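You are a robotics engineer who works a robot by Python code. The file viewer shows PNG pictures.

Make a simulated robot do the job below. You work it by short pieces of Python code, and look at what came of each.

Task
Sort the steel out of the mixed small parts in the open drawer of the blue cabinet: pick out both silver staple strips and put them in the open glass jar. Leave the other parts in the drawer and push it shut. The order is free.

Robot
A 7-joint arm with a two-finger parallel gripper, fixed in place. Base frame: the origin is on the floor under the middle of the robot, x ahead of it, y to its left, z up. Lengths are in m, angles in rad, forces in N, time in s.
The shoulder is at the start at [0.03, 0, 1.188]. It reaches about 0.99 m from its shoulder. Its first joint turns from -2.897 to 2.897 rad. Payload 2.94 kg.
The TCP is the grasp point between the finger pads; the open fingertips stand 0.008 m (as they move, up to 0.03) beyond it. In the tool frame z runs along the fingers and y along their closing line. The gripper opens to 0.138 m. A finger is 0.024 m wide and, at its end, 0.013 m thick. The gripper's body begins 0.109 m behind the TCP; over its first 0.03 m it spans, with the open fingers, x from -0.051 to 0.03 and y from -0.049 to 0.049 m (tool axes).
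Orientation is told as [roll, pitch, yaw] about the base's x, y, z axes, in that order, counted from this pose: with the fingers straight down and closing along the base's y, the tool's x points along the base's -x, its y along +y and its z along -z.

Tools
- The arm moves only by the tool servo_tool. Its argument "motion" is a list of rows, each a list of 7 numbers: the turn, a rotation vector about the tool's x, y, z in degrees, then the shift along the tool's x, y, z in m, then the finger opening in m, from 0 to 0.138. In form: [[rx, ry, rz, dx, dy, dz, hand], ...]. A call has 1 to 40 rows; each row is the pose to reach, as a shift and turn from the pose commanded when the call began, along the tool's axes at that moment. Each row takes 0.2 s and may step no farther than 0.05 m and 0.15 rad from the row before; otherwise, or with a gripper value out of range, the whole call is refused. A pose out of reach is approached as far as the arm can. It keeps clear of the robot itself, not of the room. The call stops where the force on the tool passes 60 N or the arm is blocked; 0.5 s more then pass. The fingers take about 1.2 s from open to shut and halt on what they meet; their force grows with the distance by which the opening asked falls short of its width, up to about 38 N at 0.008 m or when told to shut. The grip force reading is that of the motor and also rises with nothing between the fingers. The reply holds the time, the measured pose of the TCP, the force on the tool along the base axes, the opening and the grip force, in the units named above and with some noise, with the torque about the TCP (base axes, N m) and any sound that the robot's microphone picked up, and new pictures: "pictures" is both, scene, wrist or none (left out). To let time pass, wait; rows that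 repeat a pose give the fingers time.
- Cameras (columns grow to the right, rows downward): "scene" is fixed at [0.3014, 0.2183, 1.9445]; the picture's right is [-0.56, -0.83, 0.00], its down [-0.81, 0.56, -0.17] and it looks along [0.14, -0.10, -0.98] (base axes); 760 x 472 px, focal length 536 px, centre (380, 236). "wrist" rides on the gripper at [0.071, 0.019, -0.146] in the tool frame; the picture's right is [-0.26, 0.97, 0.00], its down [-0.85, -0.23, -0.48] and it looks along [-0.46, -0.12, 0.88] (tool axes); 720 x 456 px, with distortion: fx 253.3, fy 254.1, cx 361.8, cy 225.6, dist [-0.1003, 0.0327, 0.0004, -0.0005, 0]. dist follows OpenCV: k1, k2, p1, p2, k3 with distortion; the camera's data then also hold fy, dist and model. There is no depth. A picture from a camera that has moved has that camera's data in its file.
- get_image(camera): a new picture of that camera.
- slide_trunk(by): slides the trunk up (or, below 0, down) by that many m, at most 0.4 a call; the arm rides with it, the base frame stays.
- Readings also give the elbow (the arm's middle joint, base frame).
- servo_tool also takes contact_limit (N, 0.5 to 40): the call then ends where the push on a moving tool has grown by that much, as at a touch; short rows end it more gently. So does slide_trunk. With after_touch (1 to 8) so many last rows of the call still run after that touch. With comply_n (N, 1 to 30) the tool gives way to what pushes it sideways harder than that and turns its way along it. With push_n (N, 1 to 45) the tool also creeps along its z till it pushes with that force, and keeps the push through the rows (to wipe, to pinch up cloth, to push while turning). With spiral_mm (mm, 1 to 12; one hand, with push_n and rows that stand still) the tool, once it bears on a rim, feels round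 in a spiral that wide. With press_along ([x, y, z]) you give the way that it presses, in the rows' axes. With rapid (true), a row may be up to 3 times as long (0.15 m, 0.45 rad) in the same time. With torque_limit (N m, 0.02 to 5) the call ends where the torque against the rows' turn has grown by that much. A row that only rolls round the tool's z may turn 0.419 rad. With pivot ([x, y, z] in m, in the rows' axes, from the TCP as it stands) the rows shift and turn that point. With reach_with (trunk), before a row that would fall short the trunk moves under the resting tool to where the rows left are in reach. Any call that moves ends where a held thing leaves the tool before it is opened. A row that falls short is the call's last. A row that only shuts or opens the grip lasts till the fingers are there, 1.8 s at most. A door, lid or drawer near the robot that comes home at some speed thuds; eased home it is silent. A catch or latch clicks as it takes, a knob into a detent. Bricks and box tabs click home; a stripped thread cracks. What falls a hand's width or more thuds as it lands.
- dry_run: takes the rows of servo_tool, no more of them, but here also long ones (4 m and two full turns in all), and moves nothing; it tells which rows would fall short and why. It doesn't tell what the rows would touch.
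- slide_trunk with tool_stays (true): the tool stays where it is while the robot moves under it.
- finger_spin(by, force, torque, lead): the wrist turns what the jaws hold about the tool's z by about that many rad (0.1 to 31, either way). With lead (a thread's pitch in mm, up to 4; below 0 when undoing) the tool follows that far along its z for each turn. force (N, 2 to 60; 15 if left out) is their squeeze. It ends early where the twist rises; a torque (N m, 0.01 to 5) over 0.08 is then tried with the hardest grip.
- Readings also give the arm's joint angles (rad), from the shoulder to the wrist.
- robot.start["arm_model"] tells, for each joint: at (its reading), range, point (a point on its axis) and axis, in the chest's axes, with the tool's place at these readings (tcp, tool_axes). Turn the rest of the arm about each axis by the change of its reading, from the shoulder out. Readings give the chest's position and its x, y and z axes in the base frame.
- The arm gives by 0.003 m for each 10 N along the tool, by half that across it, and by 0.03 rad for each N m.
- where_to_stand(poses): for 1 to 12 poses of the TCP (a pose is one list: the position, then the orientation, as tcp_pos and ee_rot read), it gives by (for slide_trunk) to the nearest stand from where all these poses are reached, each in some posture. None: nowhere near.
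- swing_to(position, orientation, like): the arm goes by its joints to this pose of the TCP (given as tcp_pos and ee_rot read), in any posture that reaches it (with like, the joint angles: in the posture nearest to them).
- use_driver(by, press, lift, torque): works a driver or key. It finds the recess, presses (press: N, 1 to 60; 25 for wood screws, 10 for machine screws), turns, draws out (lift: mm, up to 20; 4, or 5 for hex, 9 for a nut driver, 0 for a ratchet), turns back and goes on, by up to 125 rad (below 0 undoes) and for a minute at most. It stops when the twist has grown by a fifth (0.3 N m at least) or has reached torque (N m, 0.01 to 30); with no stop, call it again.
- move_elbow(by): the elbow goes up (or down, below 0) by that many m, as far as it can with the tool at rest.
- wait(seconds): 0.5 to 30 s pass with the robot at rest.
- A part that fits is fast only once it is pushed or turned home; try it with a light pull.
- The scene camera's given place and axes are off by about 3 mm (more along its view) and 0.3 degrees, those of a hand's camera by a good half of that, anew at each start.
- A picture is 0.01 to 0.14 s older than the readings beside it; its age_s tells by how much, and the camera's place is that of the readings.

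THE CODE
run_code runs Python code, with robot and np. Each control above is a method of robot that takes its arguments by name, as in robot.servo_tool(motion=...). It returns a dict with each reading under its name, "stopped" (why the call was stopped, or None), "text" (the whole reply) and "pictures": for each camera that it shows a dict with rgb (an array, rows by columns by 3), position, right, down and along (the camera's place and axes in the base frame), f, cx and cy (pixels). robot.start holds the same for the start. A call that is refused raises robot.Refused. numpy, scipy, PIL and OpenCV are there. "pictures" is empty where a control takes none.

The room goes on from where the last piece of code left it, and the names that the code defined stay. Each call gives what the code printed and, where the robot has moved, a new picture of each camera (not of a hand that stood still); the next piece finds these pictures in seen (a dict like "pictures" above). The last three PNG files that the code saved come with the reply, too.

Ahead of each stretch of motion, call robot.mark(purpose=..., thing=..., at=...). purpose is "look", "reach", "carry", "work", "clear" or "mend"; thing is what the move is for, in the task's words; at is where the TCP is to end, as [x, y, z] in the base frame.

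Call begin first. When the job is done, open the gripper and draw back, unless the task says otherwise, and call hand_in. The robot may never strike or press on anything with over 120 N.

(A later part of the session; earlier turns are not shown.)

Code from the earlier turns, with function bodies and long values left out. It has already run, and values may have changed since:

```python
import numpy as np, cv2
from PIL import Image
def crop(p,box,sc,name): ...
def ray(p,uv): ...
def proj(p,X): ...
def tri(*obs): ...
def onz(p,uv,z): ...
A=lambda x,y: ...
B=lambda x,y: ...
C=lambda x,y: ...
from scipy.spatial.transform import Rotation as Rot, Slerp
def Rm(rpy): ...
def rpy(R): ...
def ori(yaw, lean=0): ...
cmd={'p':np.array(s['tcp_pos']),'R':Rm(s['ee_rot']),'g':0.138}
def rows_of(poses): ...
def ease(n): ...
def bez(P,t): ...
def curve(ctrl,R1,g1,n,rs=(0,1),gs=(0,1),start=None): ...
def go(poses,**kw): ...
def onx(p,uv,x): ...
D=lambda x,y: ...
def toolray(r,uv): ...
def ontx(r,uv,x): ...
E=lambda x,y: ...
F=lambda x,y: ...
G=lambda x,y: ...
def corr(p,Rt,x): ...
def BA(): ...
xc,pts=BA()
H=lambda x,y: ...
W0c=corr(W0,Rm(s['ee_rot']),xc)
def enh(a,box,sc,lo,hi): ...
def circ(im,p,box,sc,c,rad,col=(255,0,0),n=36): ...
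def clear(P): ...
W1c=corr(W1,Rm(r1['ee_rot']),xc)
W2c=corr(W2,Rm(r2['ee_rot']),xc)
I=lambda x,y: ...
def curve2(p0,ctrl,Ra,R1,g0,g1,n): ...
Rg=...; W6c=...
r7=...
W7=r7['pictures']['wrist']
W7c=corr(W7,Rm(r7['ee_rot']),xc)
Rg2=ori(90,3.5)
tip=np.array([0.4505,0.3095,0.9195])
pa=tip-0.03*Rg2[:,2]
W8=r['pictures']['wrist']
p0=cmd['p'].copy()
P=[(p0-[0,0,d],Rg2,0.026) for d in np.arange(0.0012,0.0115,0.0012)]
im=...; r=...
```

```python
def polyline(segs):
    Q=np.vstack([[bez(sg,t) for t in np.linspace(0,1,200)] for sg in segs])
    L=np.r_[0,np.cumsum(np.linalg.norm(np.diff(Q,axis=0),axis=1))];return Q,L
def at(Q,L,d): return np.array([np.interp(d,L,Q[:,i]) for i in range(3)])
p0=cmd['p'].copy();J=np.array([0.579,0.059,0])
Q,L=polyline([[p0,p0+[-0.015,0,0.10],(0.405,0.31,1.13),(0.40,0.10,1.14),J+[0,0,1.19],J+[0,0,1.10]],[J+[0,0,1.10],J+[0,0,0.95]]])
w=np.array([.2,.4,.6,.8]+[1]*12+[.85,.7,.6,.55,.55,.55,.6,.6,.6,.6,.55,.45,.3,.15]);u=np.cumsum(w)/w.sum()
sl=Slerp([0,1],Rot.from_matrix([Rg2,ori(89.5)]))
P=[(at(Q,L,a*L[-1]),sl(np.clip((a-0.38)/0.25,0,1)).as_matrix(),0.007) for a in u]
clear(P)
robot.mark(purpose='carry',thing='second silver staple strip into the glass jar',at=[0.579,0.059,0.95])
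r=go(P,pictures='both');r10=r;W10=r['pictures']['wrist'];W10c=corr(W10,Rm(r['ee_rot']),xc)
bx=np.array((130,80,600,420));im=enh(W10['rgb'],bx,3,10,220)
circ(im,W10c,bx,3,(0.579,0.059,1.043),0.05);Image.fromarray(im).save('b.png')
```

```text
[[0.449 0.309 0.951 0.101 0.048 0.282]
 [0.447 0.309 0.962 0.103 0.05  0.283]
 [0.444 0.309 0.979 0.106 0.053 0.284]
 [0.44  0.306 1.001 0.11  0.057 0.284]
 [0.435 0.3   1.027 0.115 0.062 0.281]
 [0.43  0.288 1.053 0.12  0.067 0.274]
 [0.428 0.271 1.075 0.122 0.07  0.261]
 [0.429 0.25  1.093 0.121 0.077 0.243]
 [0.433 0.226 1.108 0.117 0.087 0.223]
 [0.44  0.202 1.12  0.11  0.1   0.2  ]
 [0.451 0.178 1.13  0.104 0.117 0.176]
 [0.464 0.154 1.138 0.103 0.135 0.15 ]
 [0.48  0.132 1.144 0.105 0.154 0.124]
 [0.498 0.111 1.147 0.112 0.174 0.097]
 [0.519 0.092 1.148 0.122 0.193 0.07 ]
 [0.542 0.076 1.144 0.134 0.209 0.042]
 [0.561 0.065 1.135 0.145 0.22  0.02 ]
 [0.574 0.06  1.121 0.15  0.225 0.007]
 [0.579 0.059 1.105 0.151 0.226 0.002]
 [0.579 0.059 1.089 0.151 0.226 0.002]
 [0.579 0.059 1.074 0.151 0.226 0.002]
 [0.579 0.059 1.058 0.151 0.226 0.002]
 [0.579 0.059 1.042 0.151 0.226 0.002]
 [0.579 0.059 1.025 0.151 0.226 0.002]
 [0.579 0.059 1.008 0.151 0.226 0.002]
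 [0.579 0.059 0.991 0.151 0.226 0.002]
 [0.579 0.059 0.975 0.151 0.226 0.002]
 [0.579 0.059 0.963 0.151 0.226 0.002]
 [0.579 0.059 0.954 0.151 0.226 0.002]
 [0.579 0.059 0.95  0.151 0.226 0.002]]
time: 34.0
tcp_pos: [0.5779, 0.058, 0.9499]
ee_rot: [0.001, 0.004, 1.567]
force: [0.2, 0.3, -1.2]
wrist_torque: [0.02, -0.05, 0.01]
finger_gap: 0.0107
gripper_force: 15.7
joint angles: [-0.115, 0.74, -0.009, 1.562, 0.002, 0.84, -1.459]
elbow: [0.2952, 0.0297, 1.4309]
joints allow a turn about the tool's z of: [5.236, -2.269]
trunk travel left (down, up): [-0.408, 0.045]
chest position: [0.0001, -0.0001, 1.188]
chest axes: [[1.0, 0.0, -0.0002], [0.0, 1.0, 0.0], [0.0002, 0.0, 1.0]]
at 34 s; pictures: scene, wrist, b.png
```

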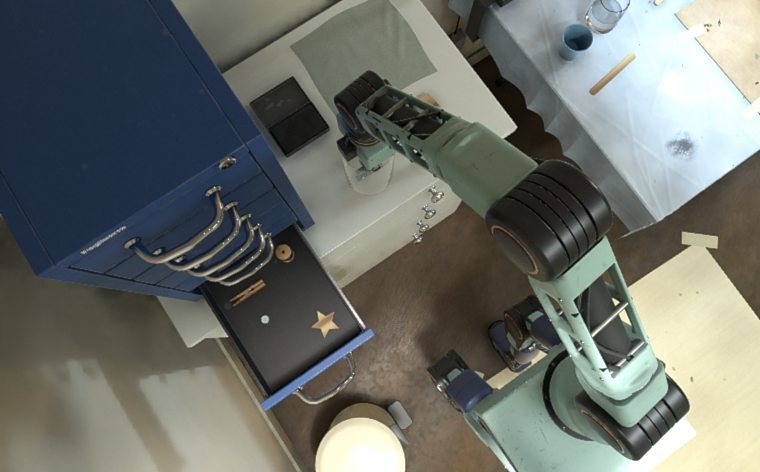

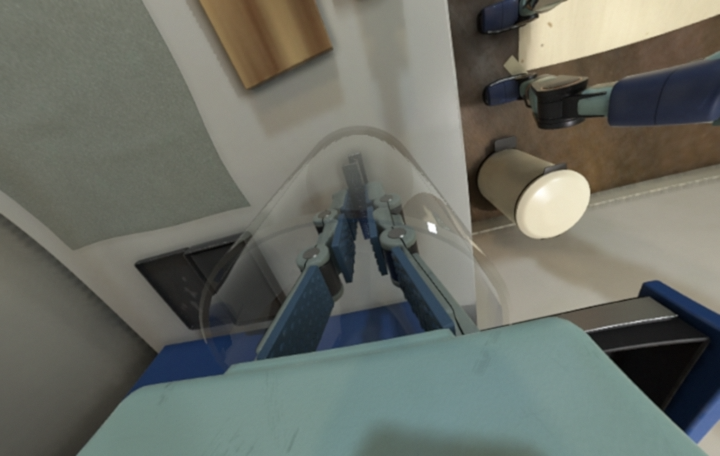

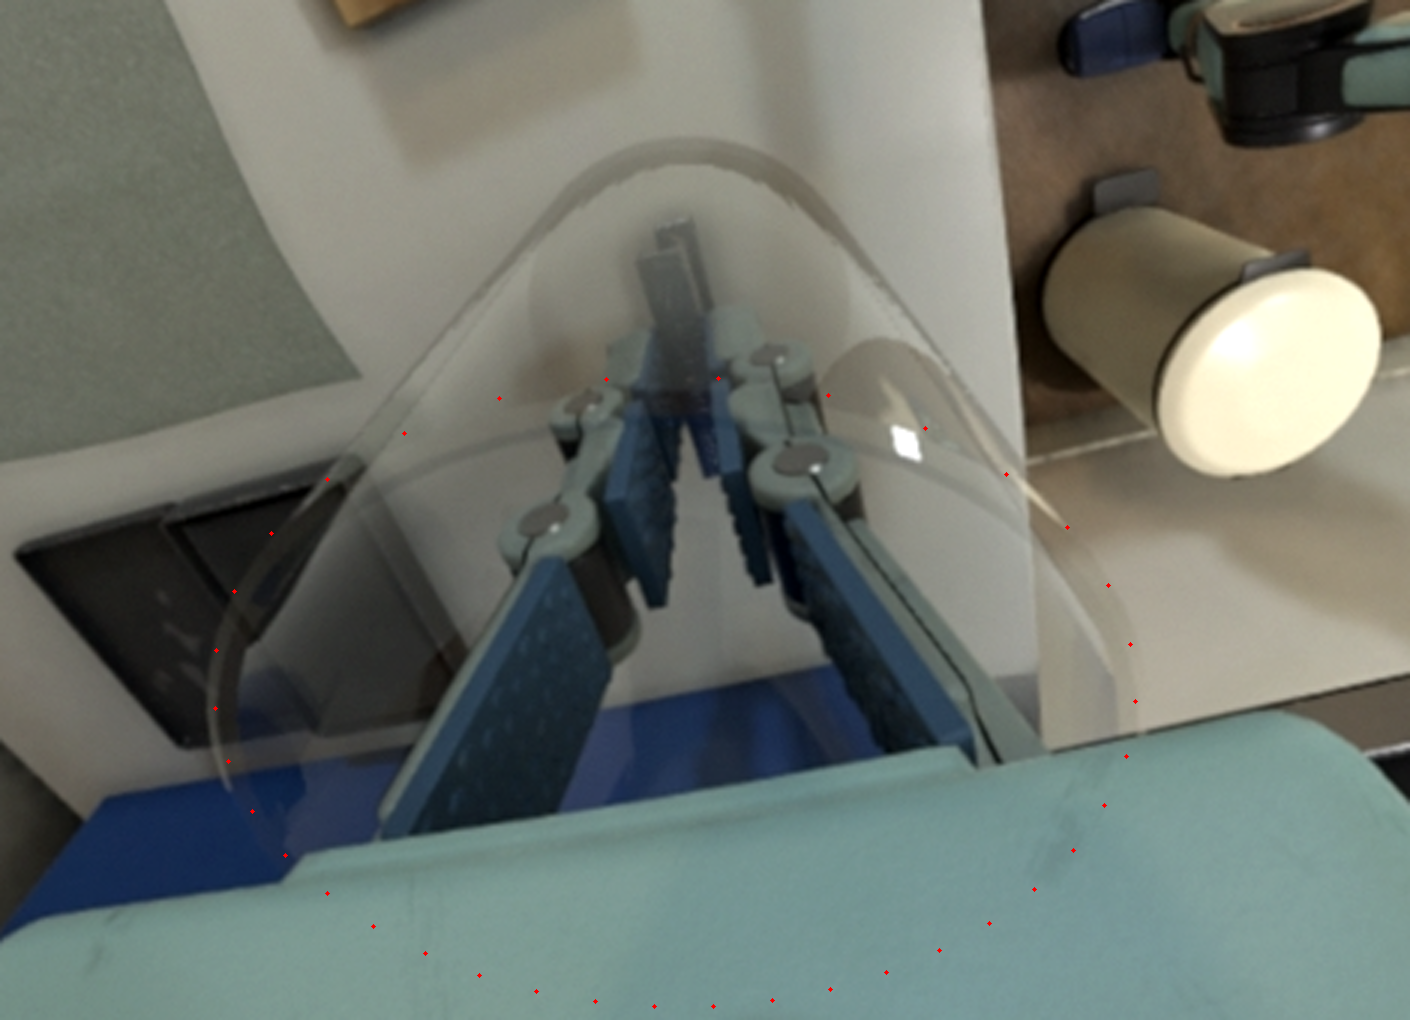

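```python
robot.mark(purpose='clear',thing='second silver staple strip in the glass jar',at=[0.579,0.059,0.95])
r=go([((0.579,0.059,0.95),ori(89.5),0.022)],pictures='wrist')
crop(r['pictures']['wrist'],(280,110,460,290),5,'a.png')
print('flanges',onx(W0c,B(292,262),0.299),onx(W0c,B(583,184),0.299))
print('h2 flanges',onx(W0c,B(463,900),0.548),onx(W0c,B(731,843),0.548),tri((W6c,(173,268)),(W2c,(62,385))))
print('handle mid',onx(W0c,B(430,108),0.2555))
Rp=ori(90,30)
def tp(x,z=0.925): return np.array([x,0.349,z])-0.03*Rp[:,2]
ps=tp(0.222)
Q,L=polyline([[J+[0,0,0.95],J+[0,0,1.09]],[J+[0,0,1.09],J+[0,0,1.18],(0.38,0.10,1.14),(0.18,0.30,1.12),ps+[-0.025,0,0.05],ps]])
w=np.array([.25,.5,.7,.8,.8,.8,.8,.9]+[1]*12+[.9,.75,.6,.45,.3,.15]);u=np.cumsum(w)/w.sum()
sl=Slerp([0,1],Rot.from_matrix([ori(89.5),Rp]))
PR=[(at(Q,L,a*L[-1]),sl(np.clip((a-0.3)/0.6,0,1)).as_matrix(),0.022 if a<0.4 else 0.0) for a in u]
clear(PR)
print(robot.dry_run(motion=rows_of(PR+[(tp(x),Rp,0.0) for x in (0.27,0.32,0.37,0.42,0.47,0.51)]))['text'])
```

```text
time: 34.5
tcp_pos: [0.5778, 0.058, 0.9501]
ee_rot: [-0.001, 0.004, 1.567]
force: [0.8, -0.5, 0.0]
mean force: [-0.1, -0.12, 0.27]
wrist_torque: [0.03, 0.01, 0.01]
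finger_gap: 0.0224
gripper_force: 0.0
joint angles: [-0.115, 0.74, -0.009, 1.562, 0.002, 0.84, -1.459]
elbow: [0.2952, 0.0297, 1.4309]
joints allow a turn about the tool's z of: [5.236, -2.269]
trunk travel left (down, up): [-0.408, 0.045]
chest position: [0.0, -0.0001, 1.188]
chest axes: [[1.0, 0.0, 0.0], [0.0, 1.0, 0.0], [0.0, 0.0, 1.0]]
flanges [0.299  0.2936 0.9352] [0.299  0.4055 0.9355]
h2 flanges [0.548  0.2937 1.0204] [0.548  0.4045 1.0201] (array([0.4296, 0.2964, 1.0795]), array([0.0475, 0.0475]))
handle mid [0.2555 0.3587 0.9502]
[[0.579 0.059 0.959 0.151 0.226 0.002]
 [0.579 0.059 0.977 0.151 0.226 0.002]
 [0.579 0.059 1.002 0.151 0.226 0.002]
 [0.579 0.059 1.03  0.151 0.226 0.002]
 [0.579 0.059 1.058 0.151 0.226 0.002]
 [0.579 0.059 1.087 0.151 0.226 0.002]
 [0.572 0.061 1.114 0.149 0.224 0.01 ]
 [0.546 0.069 1.131 0.141 0.216 0.036]
 [0.514 0.082 1.138 0.133 0.203 0.07 ]
 [0.482 0.097 1.14  0.132 0.188 0.106]
 [0.451 0.114 1.139 0.139 0.178 0.141]
 [0.42  0.131 1.135 0.152 0.172 0.176]
 [0.39  0.15  1.13  0.171 0.172 0.211]
 [0.361 0.17  1.124 0.193 0.178 0.246]
 [0.333 0.19  1.116 0.218 0.189 0.28 ]
 [0.306 0.211 1.106 0.244 0.204 0.314]
 [0.281 0.233 1.095 0.269 0.222 0.346]
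 [0.257 0.256 1.081 0.293 0.242 0.378]
 [0.235 0.279 1.064 0.315 0.262 0.409]
 [0.217 0.301 1.044 0.333 0.28  0.437]
 [0.204 0.321 1.022 0.346 0.293 0.458]
 [0.199 0.335 1.    0.351 0.298 0.471]
 [0.198 0.343 0.981 0.352 0.299 0.476]
 [0.201 0.348 0.966 0.349 0.296 0.476]
 [0.205 0.349 0.956 0.345 0.292 0.474]
 [0.207 0.349 0.951 0.343 0.29  0.473]]
every row is in reach
at 35 s; pictures: scene, wrist, a.png
```

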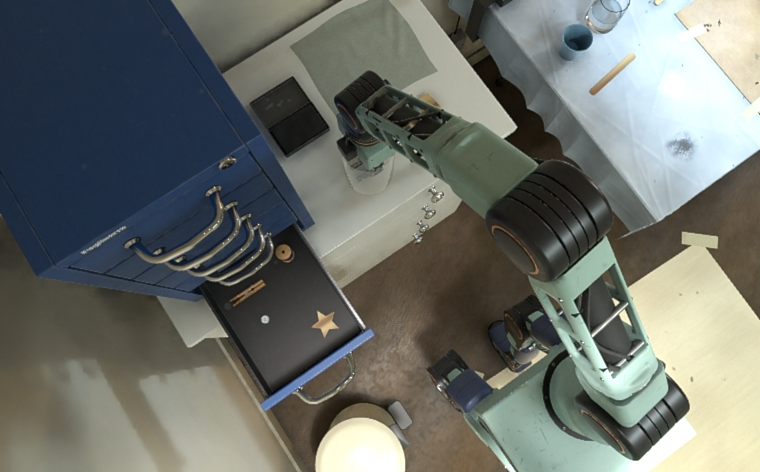

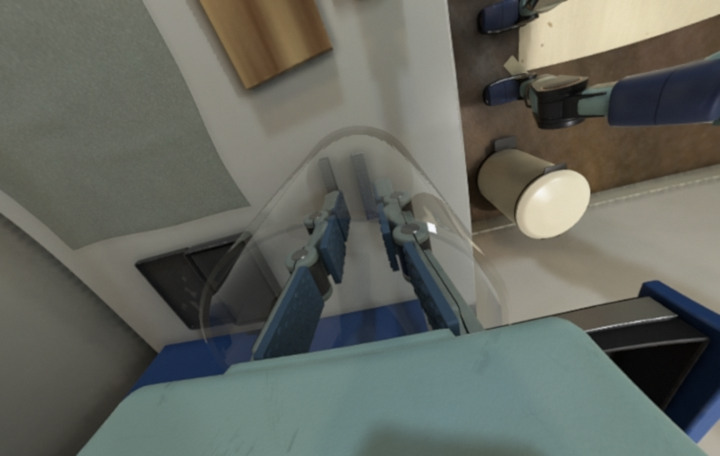

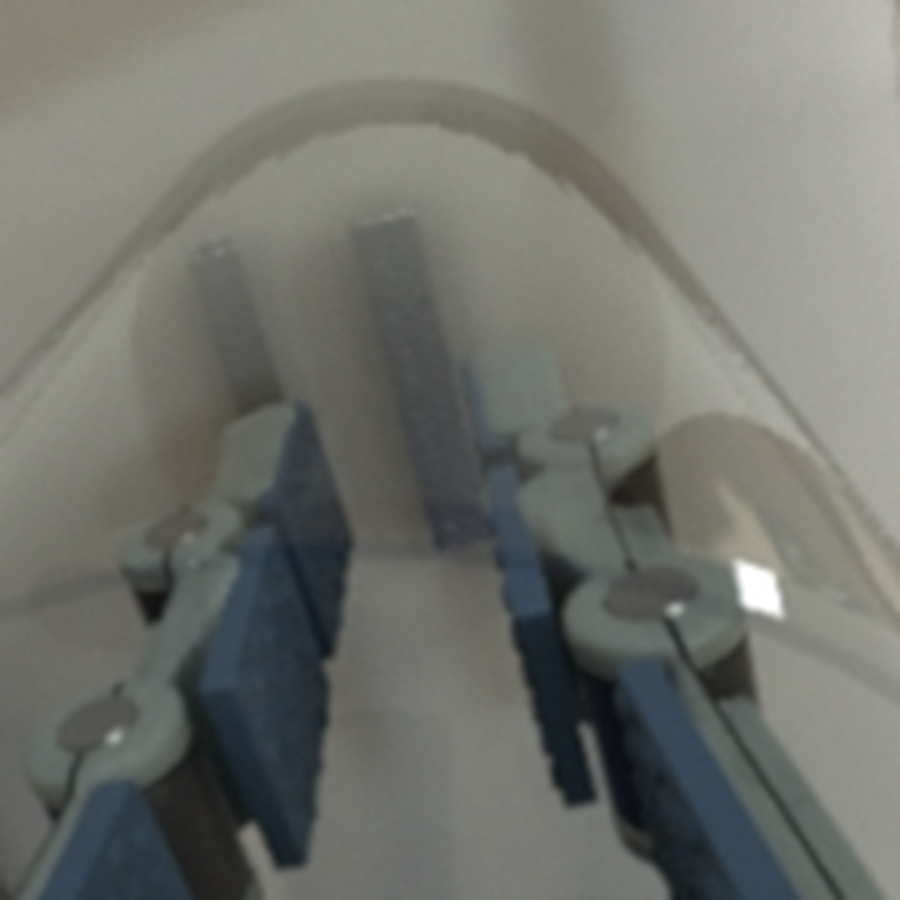

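```python
def tp(x,z=0.920): return np.array([x,0.349,z])-0.03*Rp[:,2]
ps=tp(0.226)
Q,L=polyline([[J+[0,0,0.95],J+[0,0,1.09]],[J+[0,0,1.09],J+[0,0,1.18],(0.38,0.10,1.14),(0.19,0.30,1.11),ps+[-0.02,0,0.05],ps]])
PR=[(at(Q,L,a*L[-1]),sl(np.clip((a-0.3)/0.6,0,1)).as_matrix(),0.022 if a<0.4 else 0.0) for a in u]
robot.mark(purpose='reach',thing='handle of the open drawer',at=ps.round(4).tolist())
r=go(PR,pictures='both');r11=r;W11=r['pictures']['wrist'];W11c=corr(W11,Rm(r['ee_rot']),xc)
crop(W11,(180,80,460,340),4,'a.png')
for z in (0.93,0.94,0.95): print(z,(proj(W11c,(0.2555,0.349,z))+.5-(180,80))*4,(proj(W11c,(0.299,0.2936,z))+.5-(180,80))*4)
crop(r['pictures']['scene'],(310,100,430,210),7,'b.png')
```

```text
time: 42.9
tcp_pos: [0.2128, 0.3491, 0.9466]
ee_rot: [-0.527, 0.0, 1.57]
force: [0.5, -0.3, -0.2]
wrist_torque: [-0.02, 0.02, 0.01]
finger_gap: 0.0001
gripper_force: 28.3
joint angles: [-0.599, 0.731, 0.974, 2.3, -1.463, 1.115, 1.065]
elbow: [0.2268, 0.1673, 1.4417]
joints allow a turn about the tool's z of: [1.92, -4.014]
trunk travel left (down, up): [-0.408, 0.045]
chest position: [0.0, 0.0003, 1.1882]
chest axes: [[1.0, 0.0, -0.0001], [0.0, 1.0, 0.0001], [0.0001, -0.0001, 1.0]]
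0.93 [572.9276459  505.56888939] [318.51639986 261.06732289]
0.94 [541.99268341 530.82751071] [279.22851852 277.51224703]
0.95 [508.82642944 557.97782108] [237.25332319 295.2347277 ]
at 43 s; pictures: scene, wrist, a.png, b.png
```

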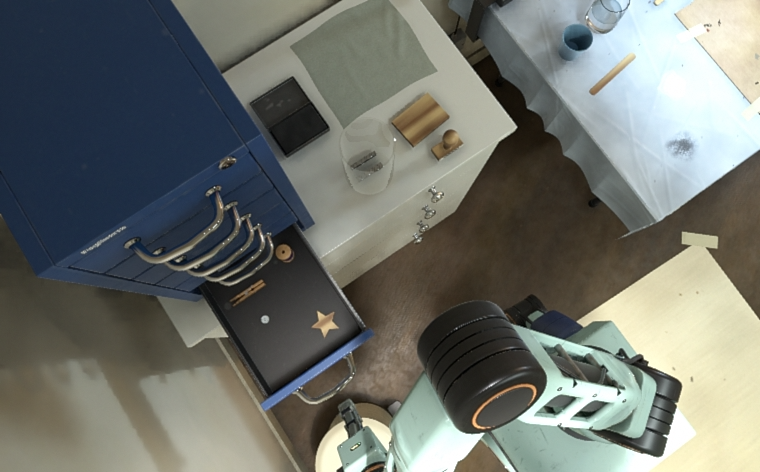

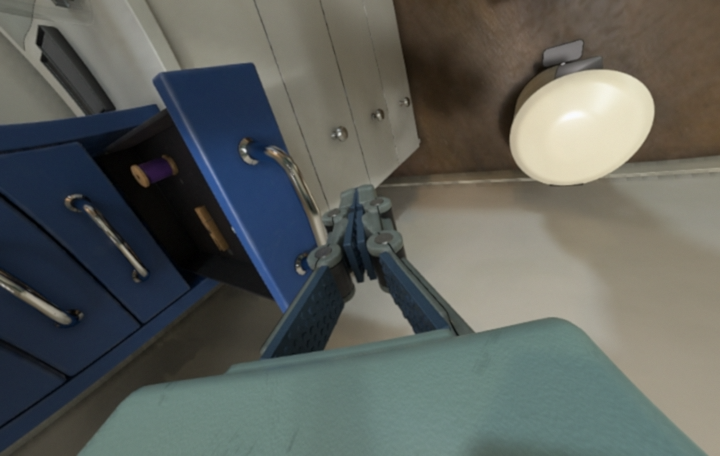

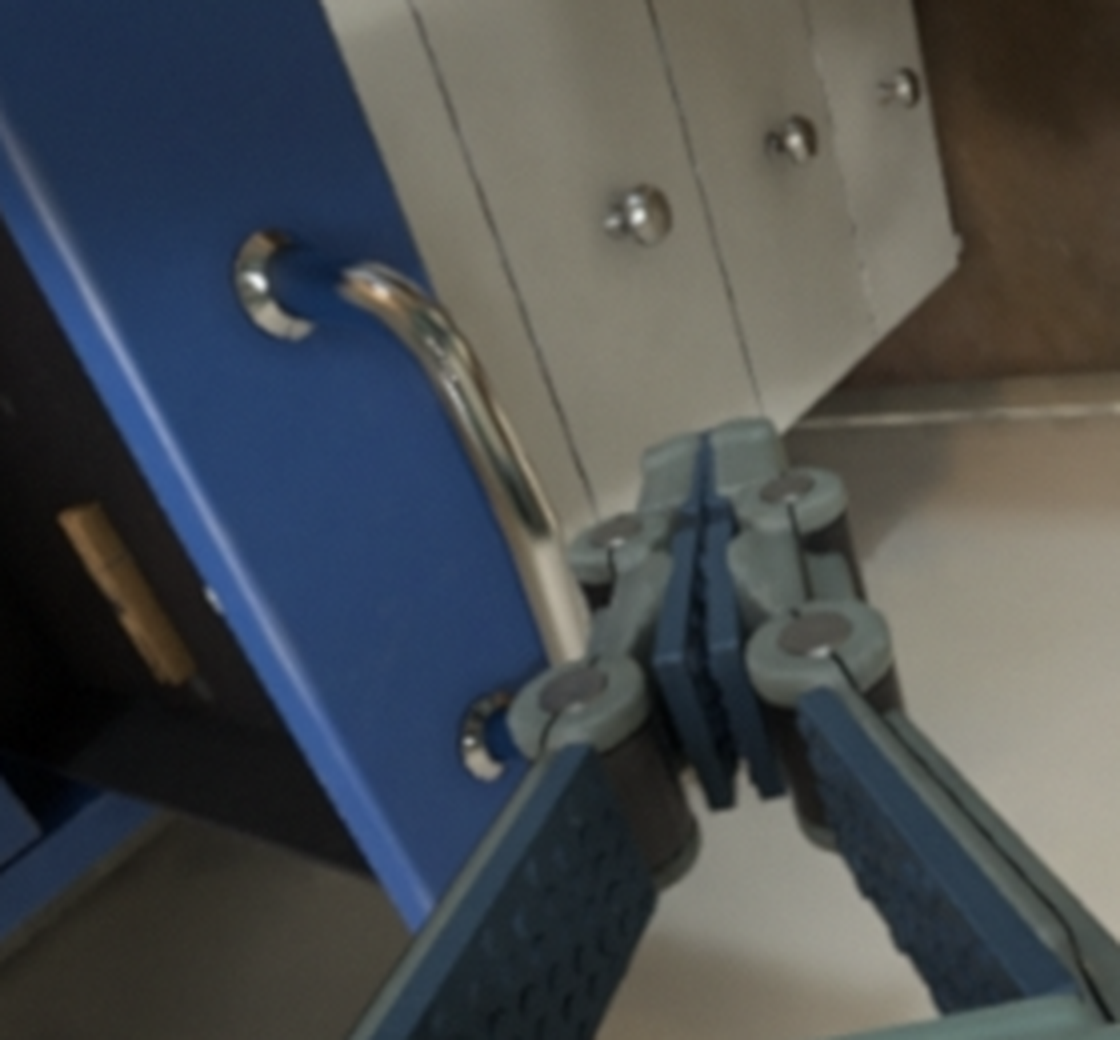

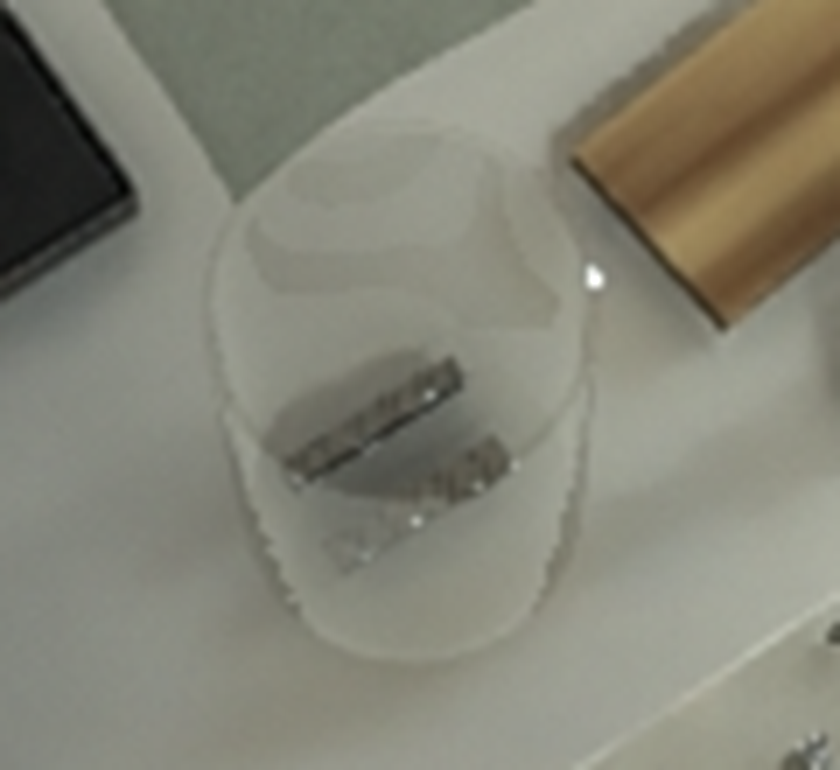

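```python
st=np.array([.004,.005,.005,.004,.004,.005,.007,.009,.011]+[.0135]*12+[.011,.009,.007,.005]);xs=0.226+np.cumsum(st);print(xs[-1])
robot.mark(purpose='work',thing='open drawer of the blue cabinet',at=tp(0.495).round(4).tolist())
r=go([(tp(x),Rp,0.0) for x in xs],pictures='both');r12=r;W12=r['pictures']['wrist'];W12c=corr(W12,Rm(r['ee_rot']),xc)
crop(W12,(60,20,420,340),3,'a.png')
crop(r['pictures']['scene'],(170,180,350,340),6,'b.png')
```

```text
0.4740000000000001
time: 48.2
tcp_pos: [0.458, 0.3496, 0.947]
ee_rot: [-0.526, 0.0, 1.57]
force: [-2.3, -0.4, 0.2]
wrist_torque: [-0.02, -0.01, -0.01]
finger_gap: 0.0001
gripper_force: 27.7
joint angles: [-0.236, 0.815, 0.817, 1.95, -1.559, 0.899, 0.469]
elbow: [0.2931, 0.09, 1.417]
joints allow a turn about the tool's z of: [2.443, -3.316]
trunk travel left (down, up): [-0.408, 0.045]
chest position: [-0.0001, 0.0003, 1.1882]
chest axes: [[1.0, 0.0, 0.0001], [0.0, 1.0, 0.0001], [-0.0001, -0.0001, 1.0]]
at 48 s; pictures: scene, wrist, a.png, b.png
```

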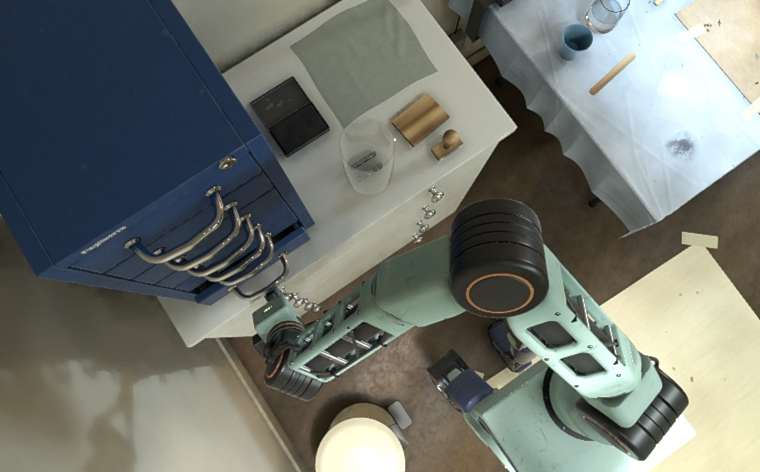

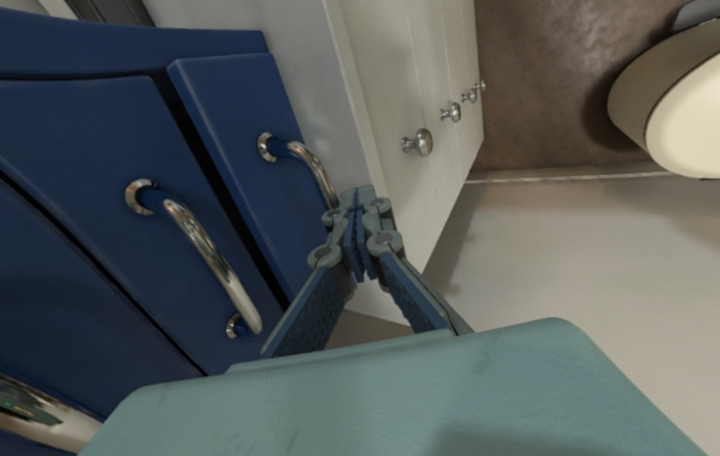

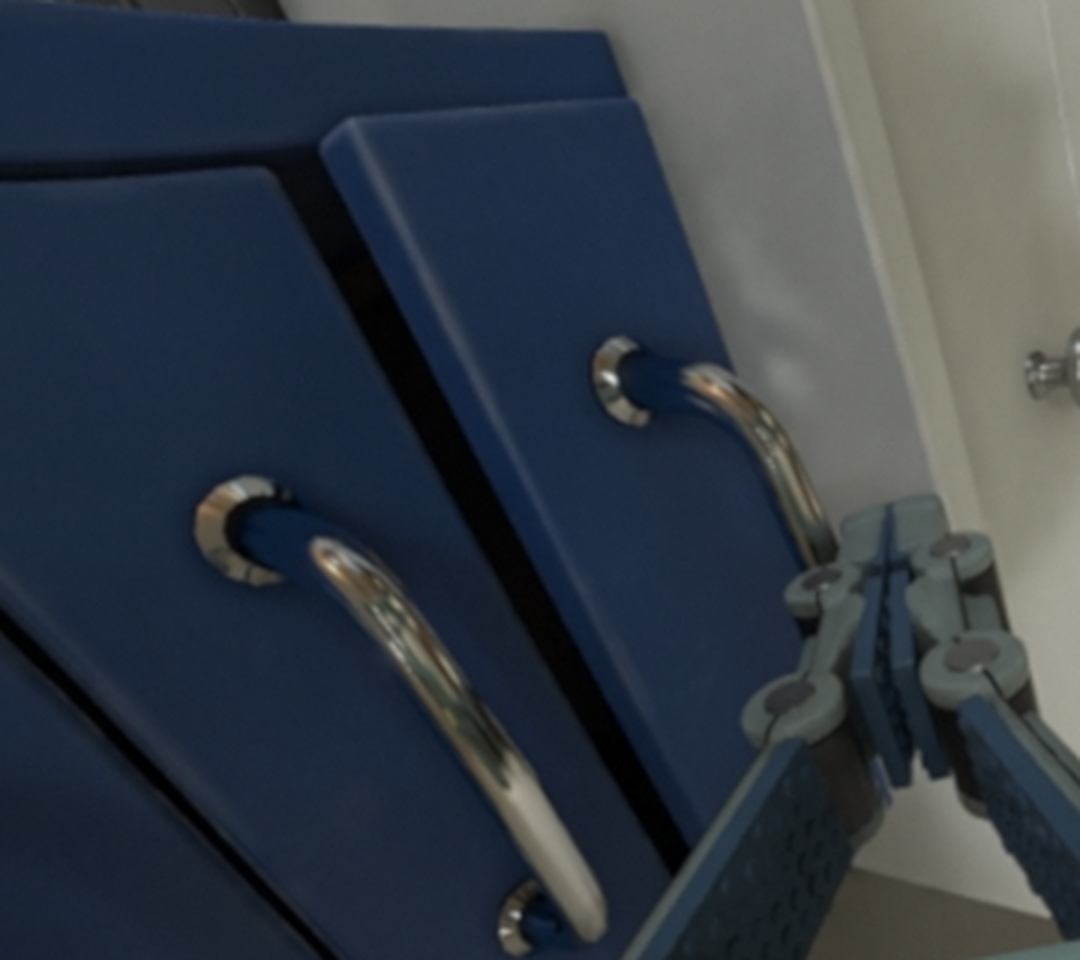

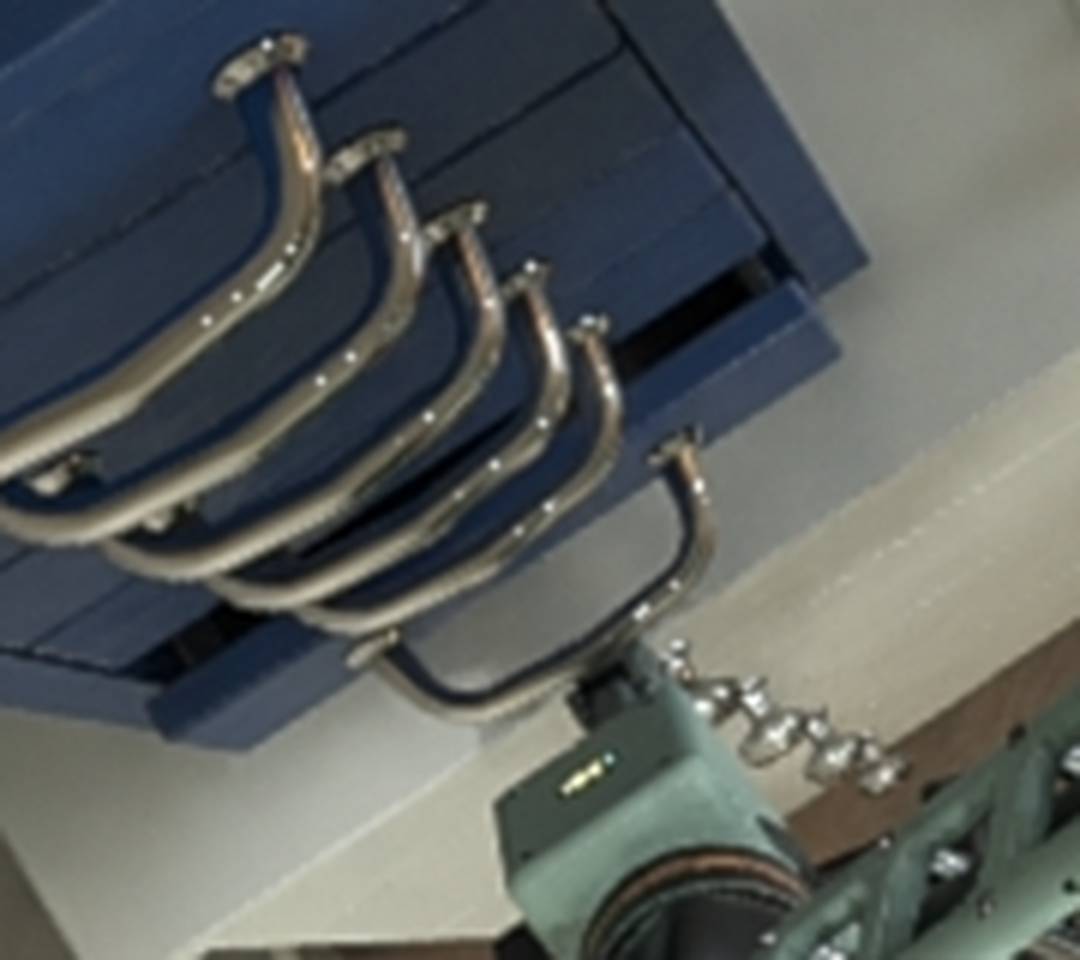

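```python
K=lambda x,y:(60+x/3-.5,20+y/3-.5)
def ony(p,uv,y):
    o,d=ray(p,uv);return (o+d*(y-o[1])/d[1]).round(4)
print(onz(W12c,K(352,119),0.975),onz(W12c,K(272,168),0.978),onz(W12c,K(624,381),0.941),onz(W12c,K(248,530),1.018))
xs=0.474+np.cumsum([.003,.004,.004,.004,.003]+[.002]*10)
r=go([(tp(x),Rp,0.0) for x in xs],contact_limit=10,pictures='both');r13=r;W13=r['pictures']['wrist']
crop(W13,(60,20,420,340),3,'a.png')
crop(r['pictures']['scene'],(170,180,350,340),6,'b.png')
```

```text
[0.5225 0.2345 0.975 ] [0.5532 0.2335 0.978 ] [0.523  0.2944 0.941 ] [0.5532 0.2941 1.018 ]
time: 51.5
tcp_pos: [0.485, 0.3503, 0.9475]
ee_rot: [-0.524, -0.002, 1.574]
force: [-2.6, 0.0, 1.9]
wrist_torque: [0.02, 0.0, 0.01]
finger_gap: 0.0001
gripper_force: 28.0
joint angles: [-0.22, 0.836, 0.798, 1.883, -1.543, 0.878, 0.393]
elbow: [0.3016, 0.0845, 1.4114]
joints allow a turn about the tool's z of: [2.618, -3.316]
trunk travel left (down, up): [-0.408, 0.046]
chest position: [-0.0004, 0.0004, 1.1882]
chest axes: [[1.0, 0.0, 0.0005], [0.0, 1.0, 0.0001], [-0.0005, -0.0001, 1.0]]
heard: click
stopped in row 14: the force on the tool changed by as much as was asked; the commanded pose now lies on the row's line, as far along as the tool got
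at 51 s; pictures: scene, wrist, a.png, b.png
```

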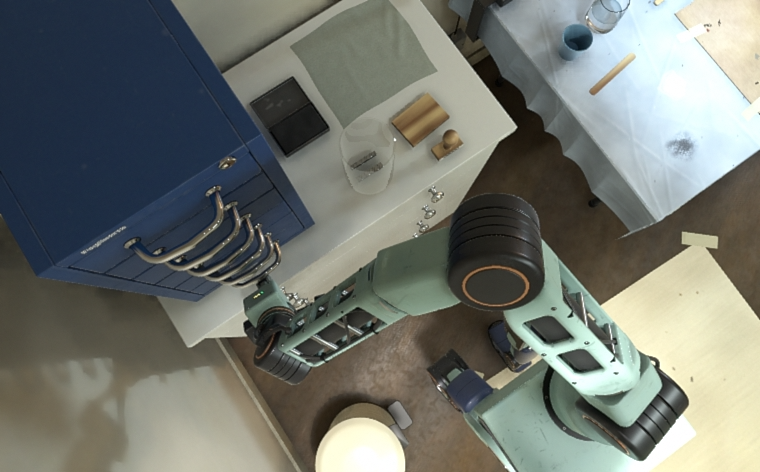

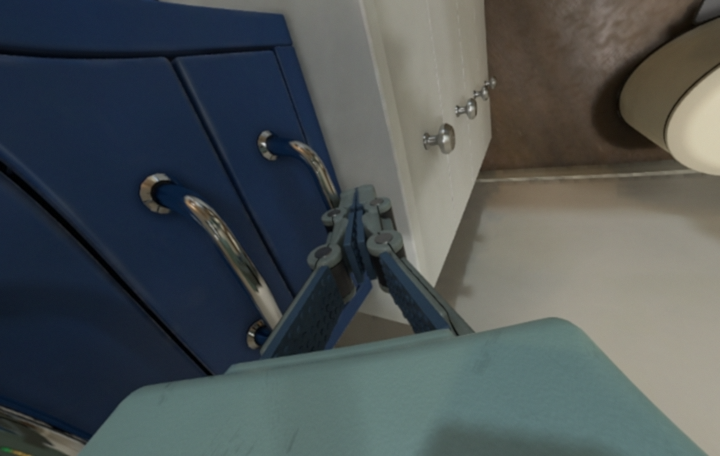

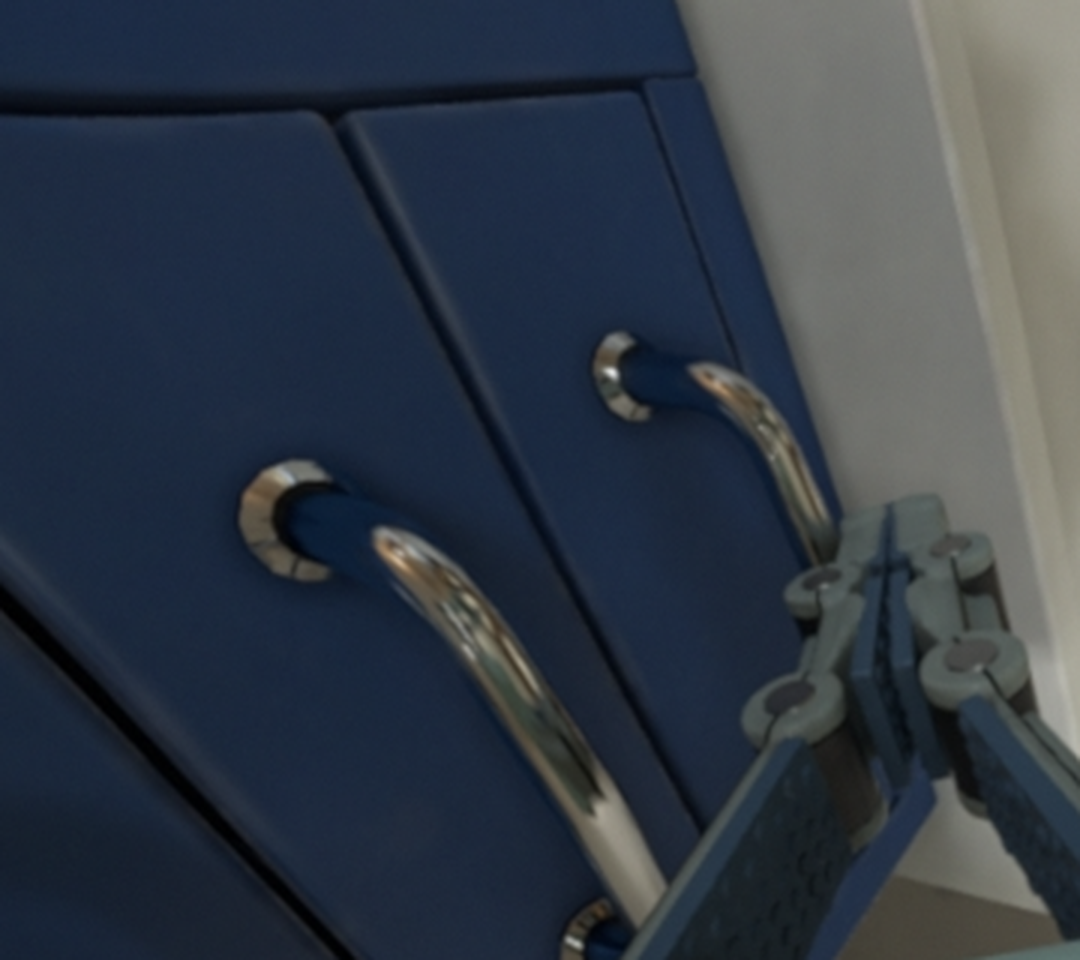

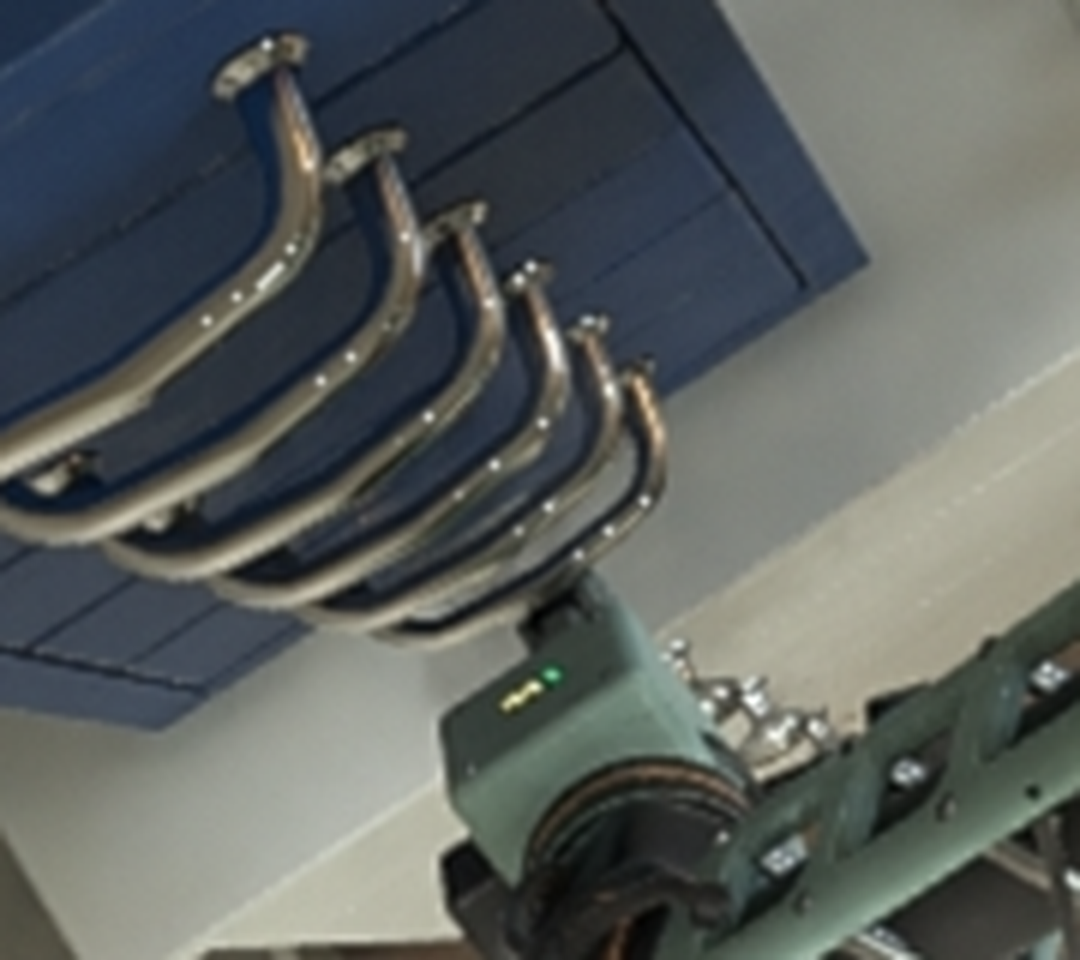

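```python
cmd['R']=Rp
pe=np.array([0.33,0.349,1.03])
robot.mark(purpose='clear',thing='drawer of the blue cabinet',at=pe.tolist())
P=curve([cmd['p']+[-0.08,0,0.005],pe],Rp,0.138,11,gs=(0.3,1))
r=go(P,pictures='both')
crop(r['pictures']['scene'],(170,60,480,320),4,'a.png')
crop(r['pictures']['wrist'],(60,0,420,340),3,'b.png')
```

```text
time: 54.1
tcp_pos: [0.3322, 0.3481, 1.0281]
ee_rot: [-0.52, 0.002, 1.571]
force: [-0.1, -0.3, -0.5]
wrist_torque: [-0.03, -0.04, -0.01]
finger_gap: 0.1378
gripper_force: 0.0
joint angles: [-0.265, 0.525, 1.021, 2.164, -1.281, 0.977, 0.546]
elbow: [0.2096, 0.0837, 1.4897]
joints allow a turn about the tool's z of: [2.443, -3.491]
trunk travel left (down, up): [-0.408, 0.046]
chest position: [0.0001, 0.0004, 1.1885]
chest axes: [[1.0, 0.0, -0.0001], [0.0, 1.0, 0.0], [0.0001, 0.0, 1.0]]
at 54 s; pictures: scene, wrist, a.png, b.png
```

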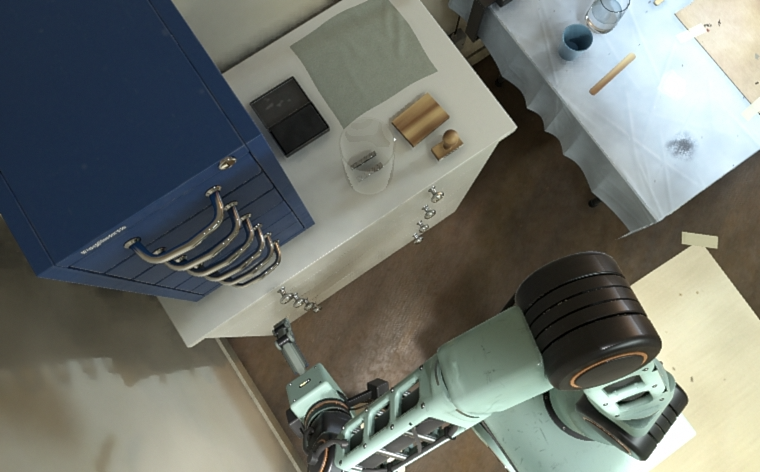

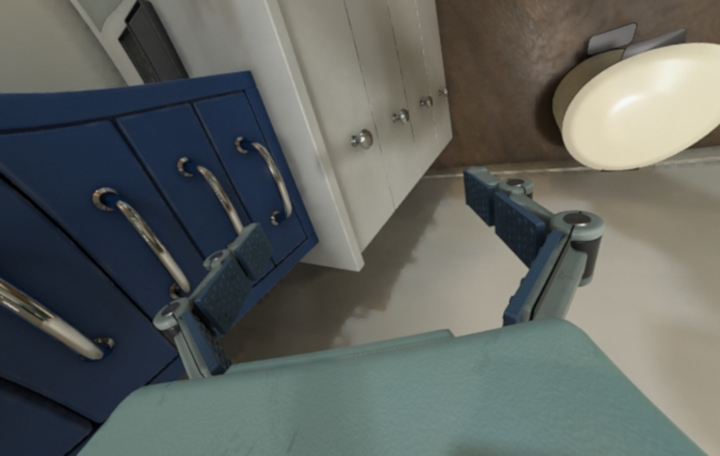

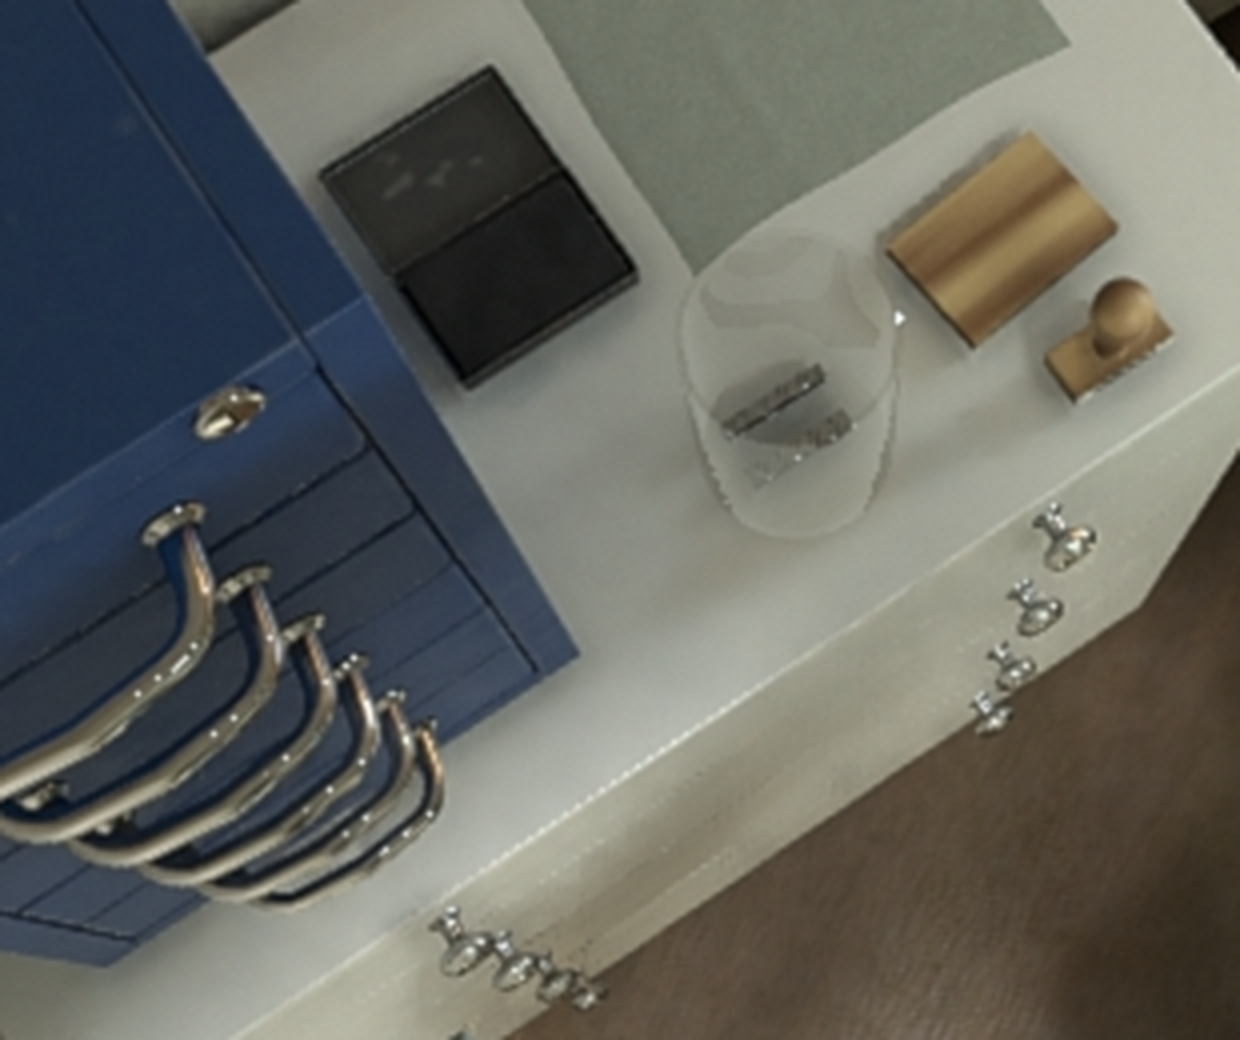

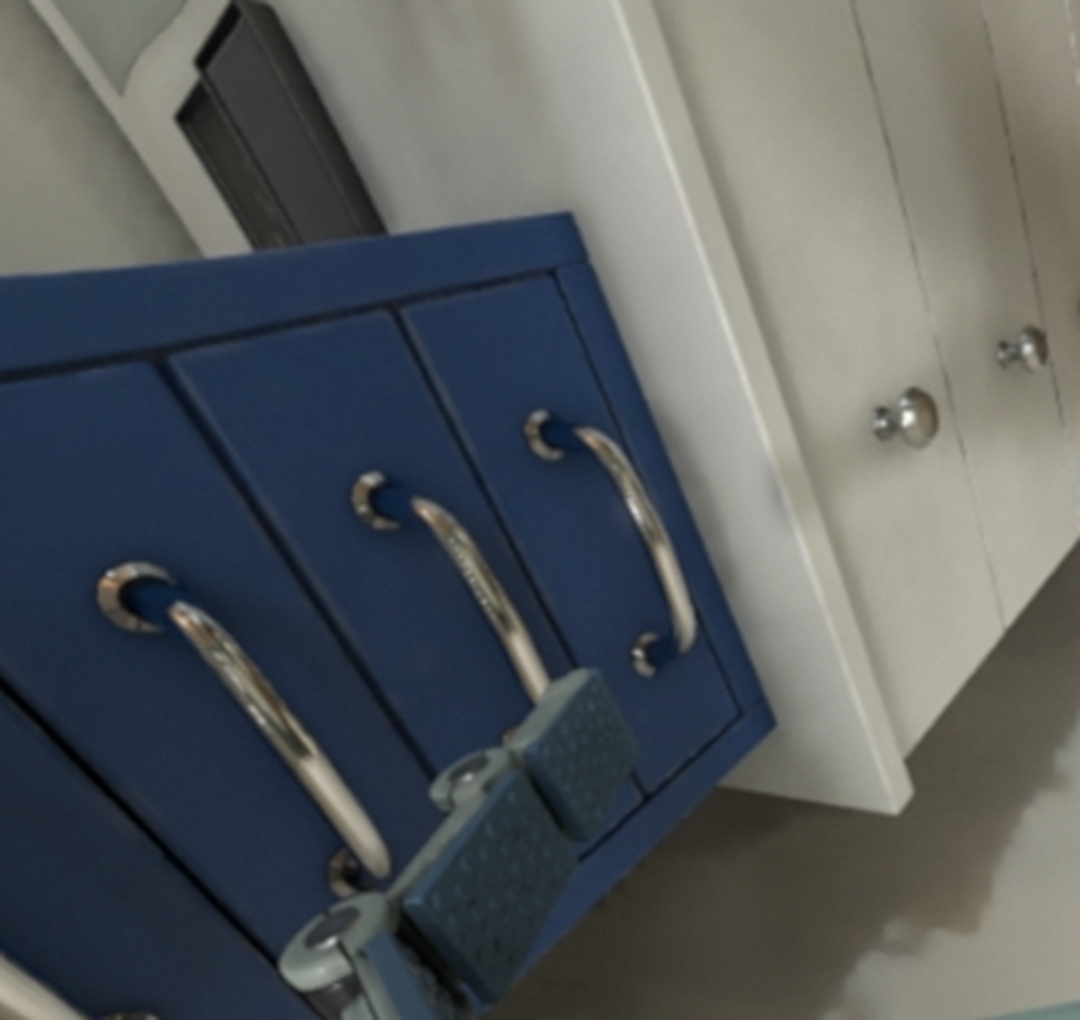

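Request:
hand_in()

```text
Handed in.
```

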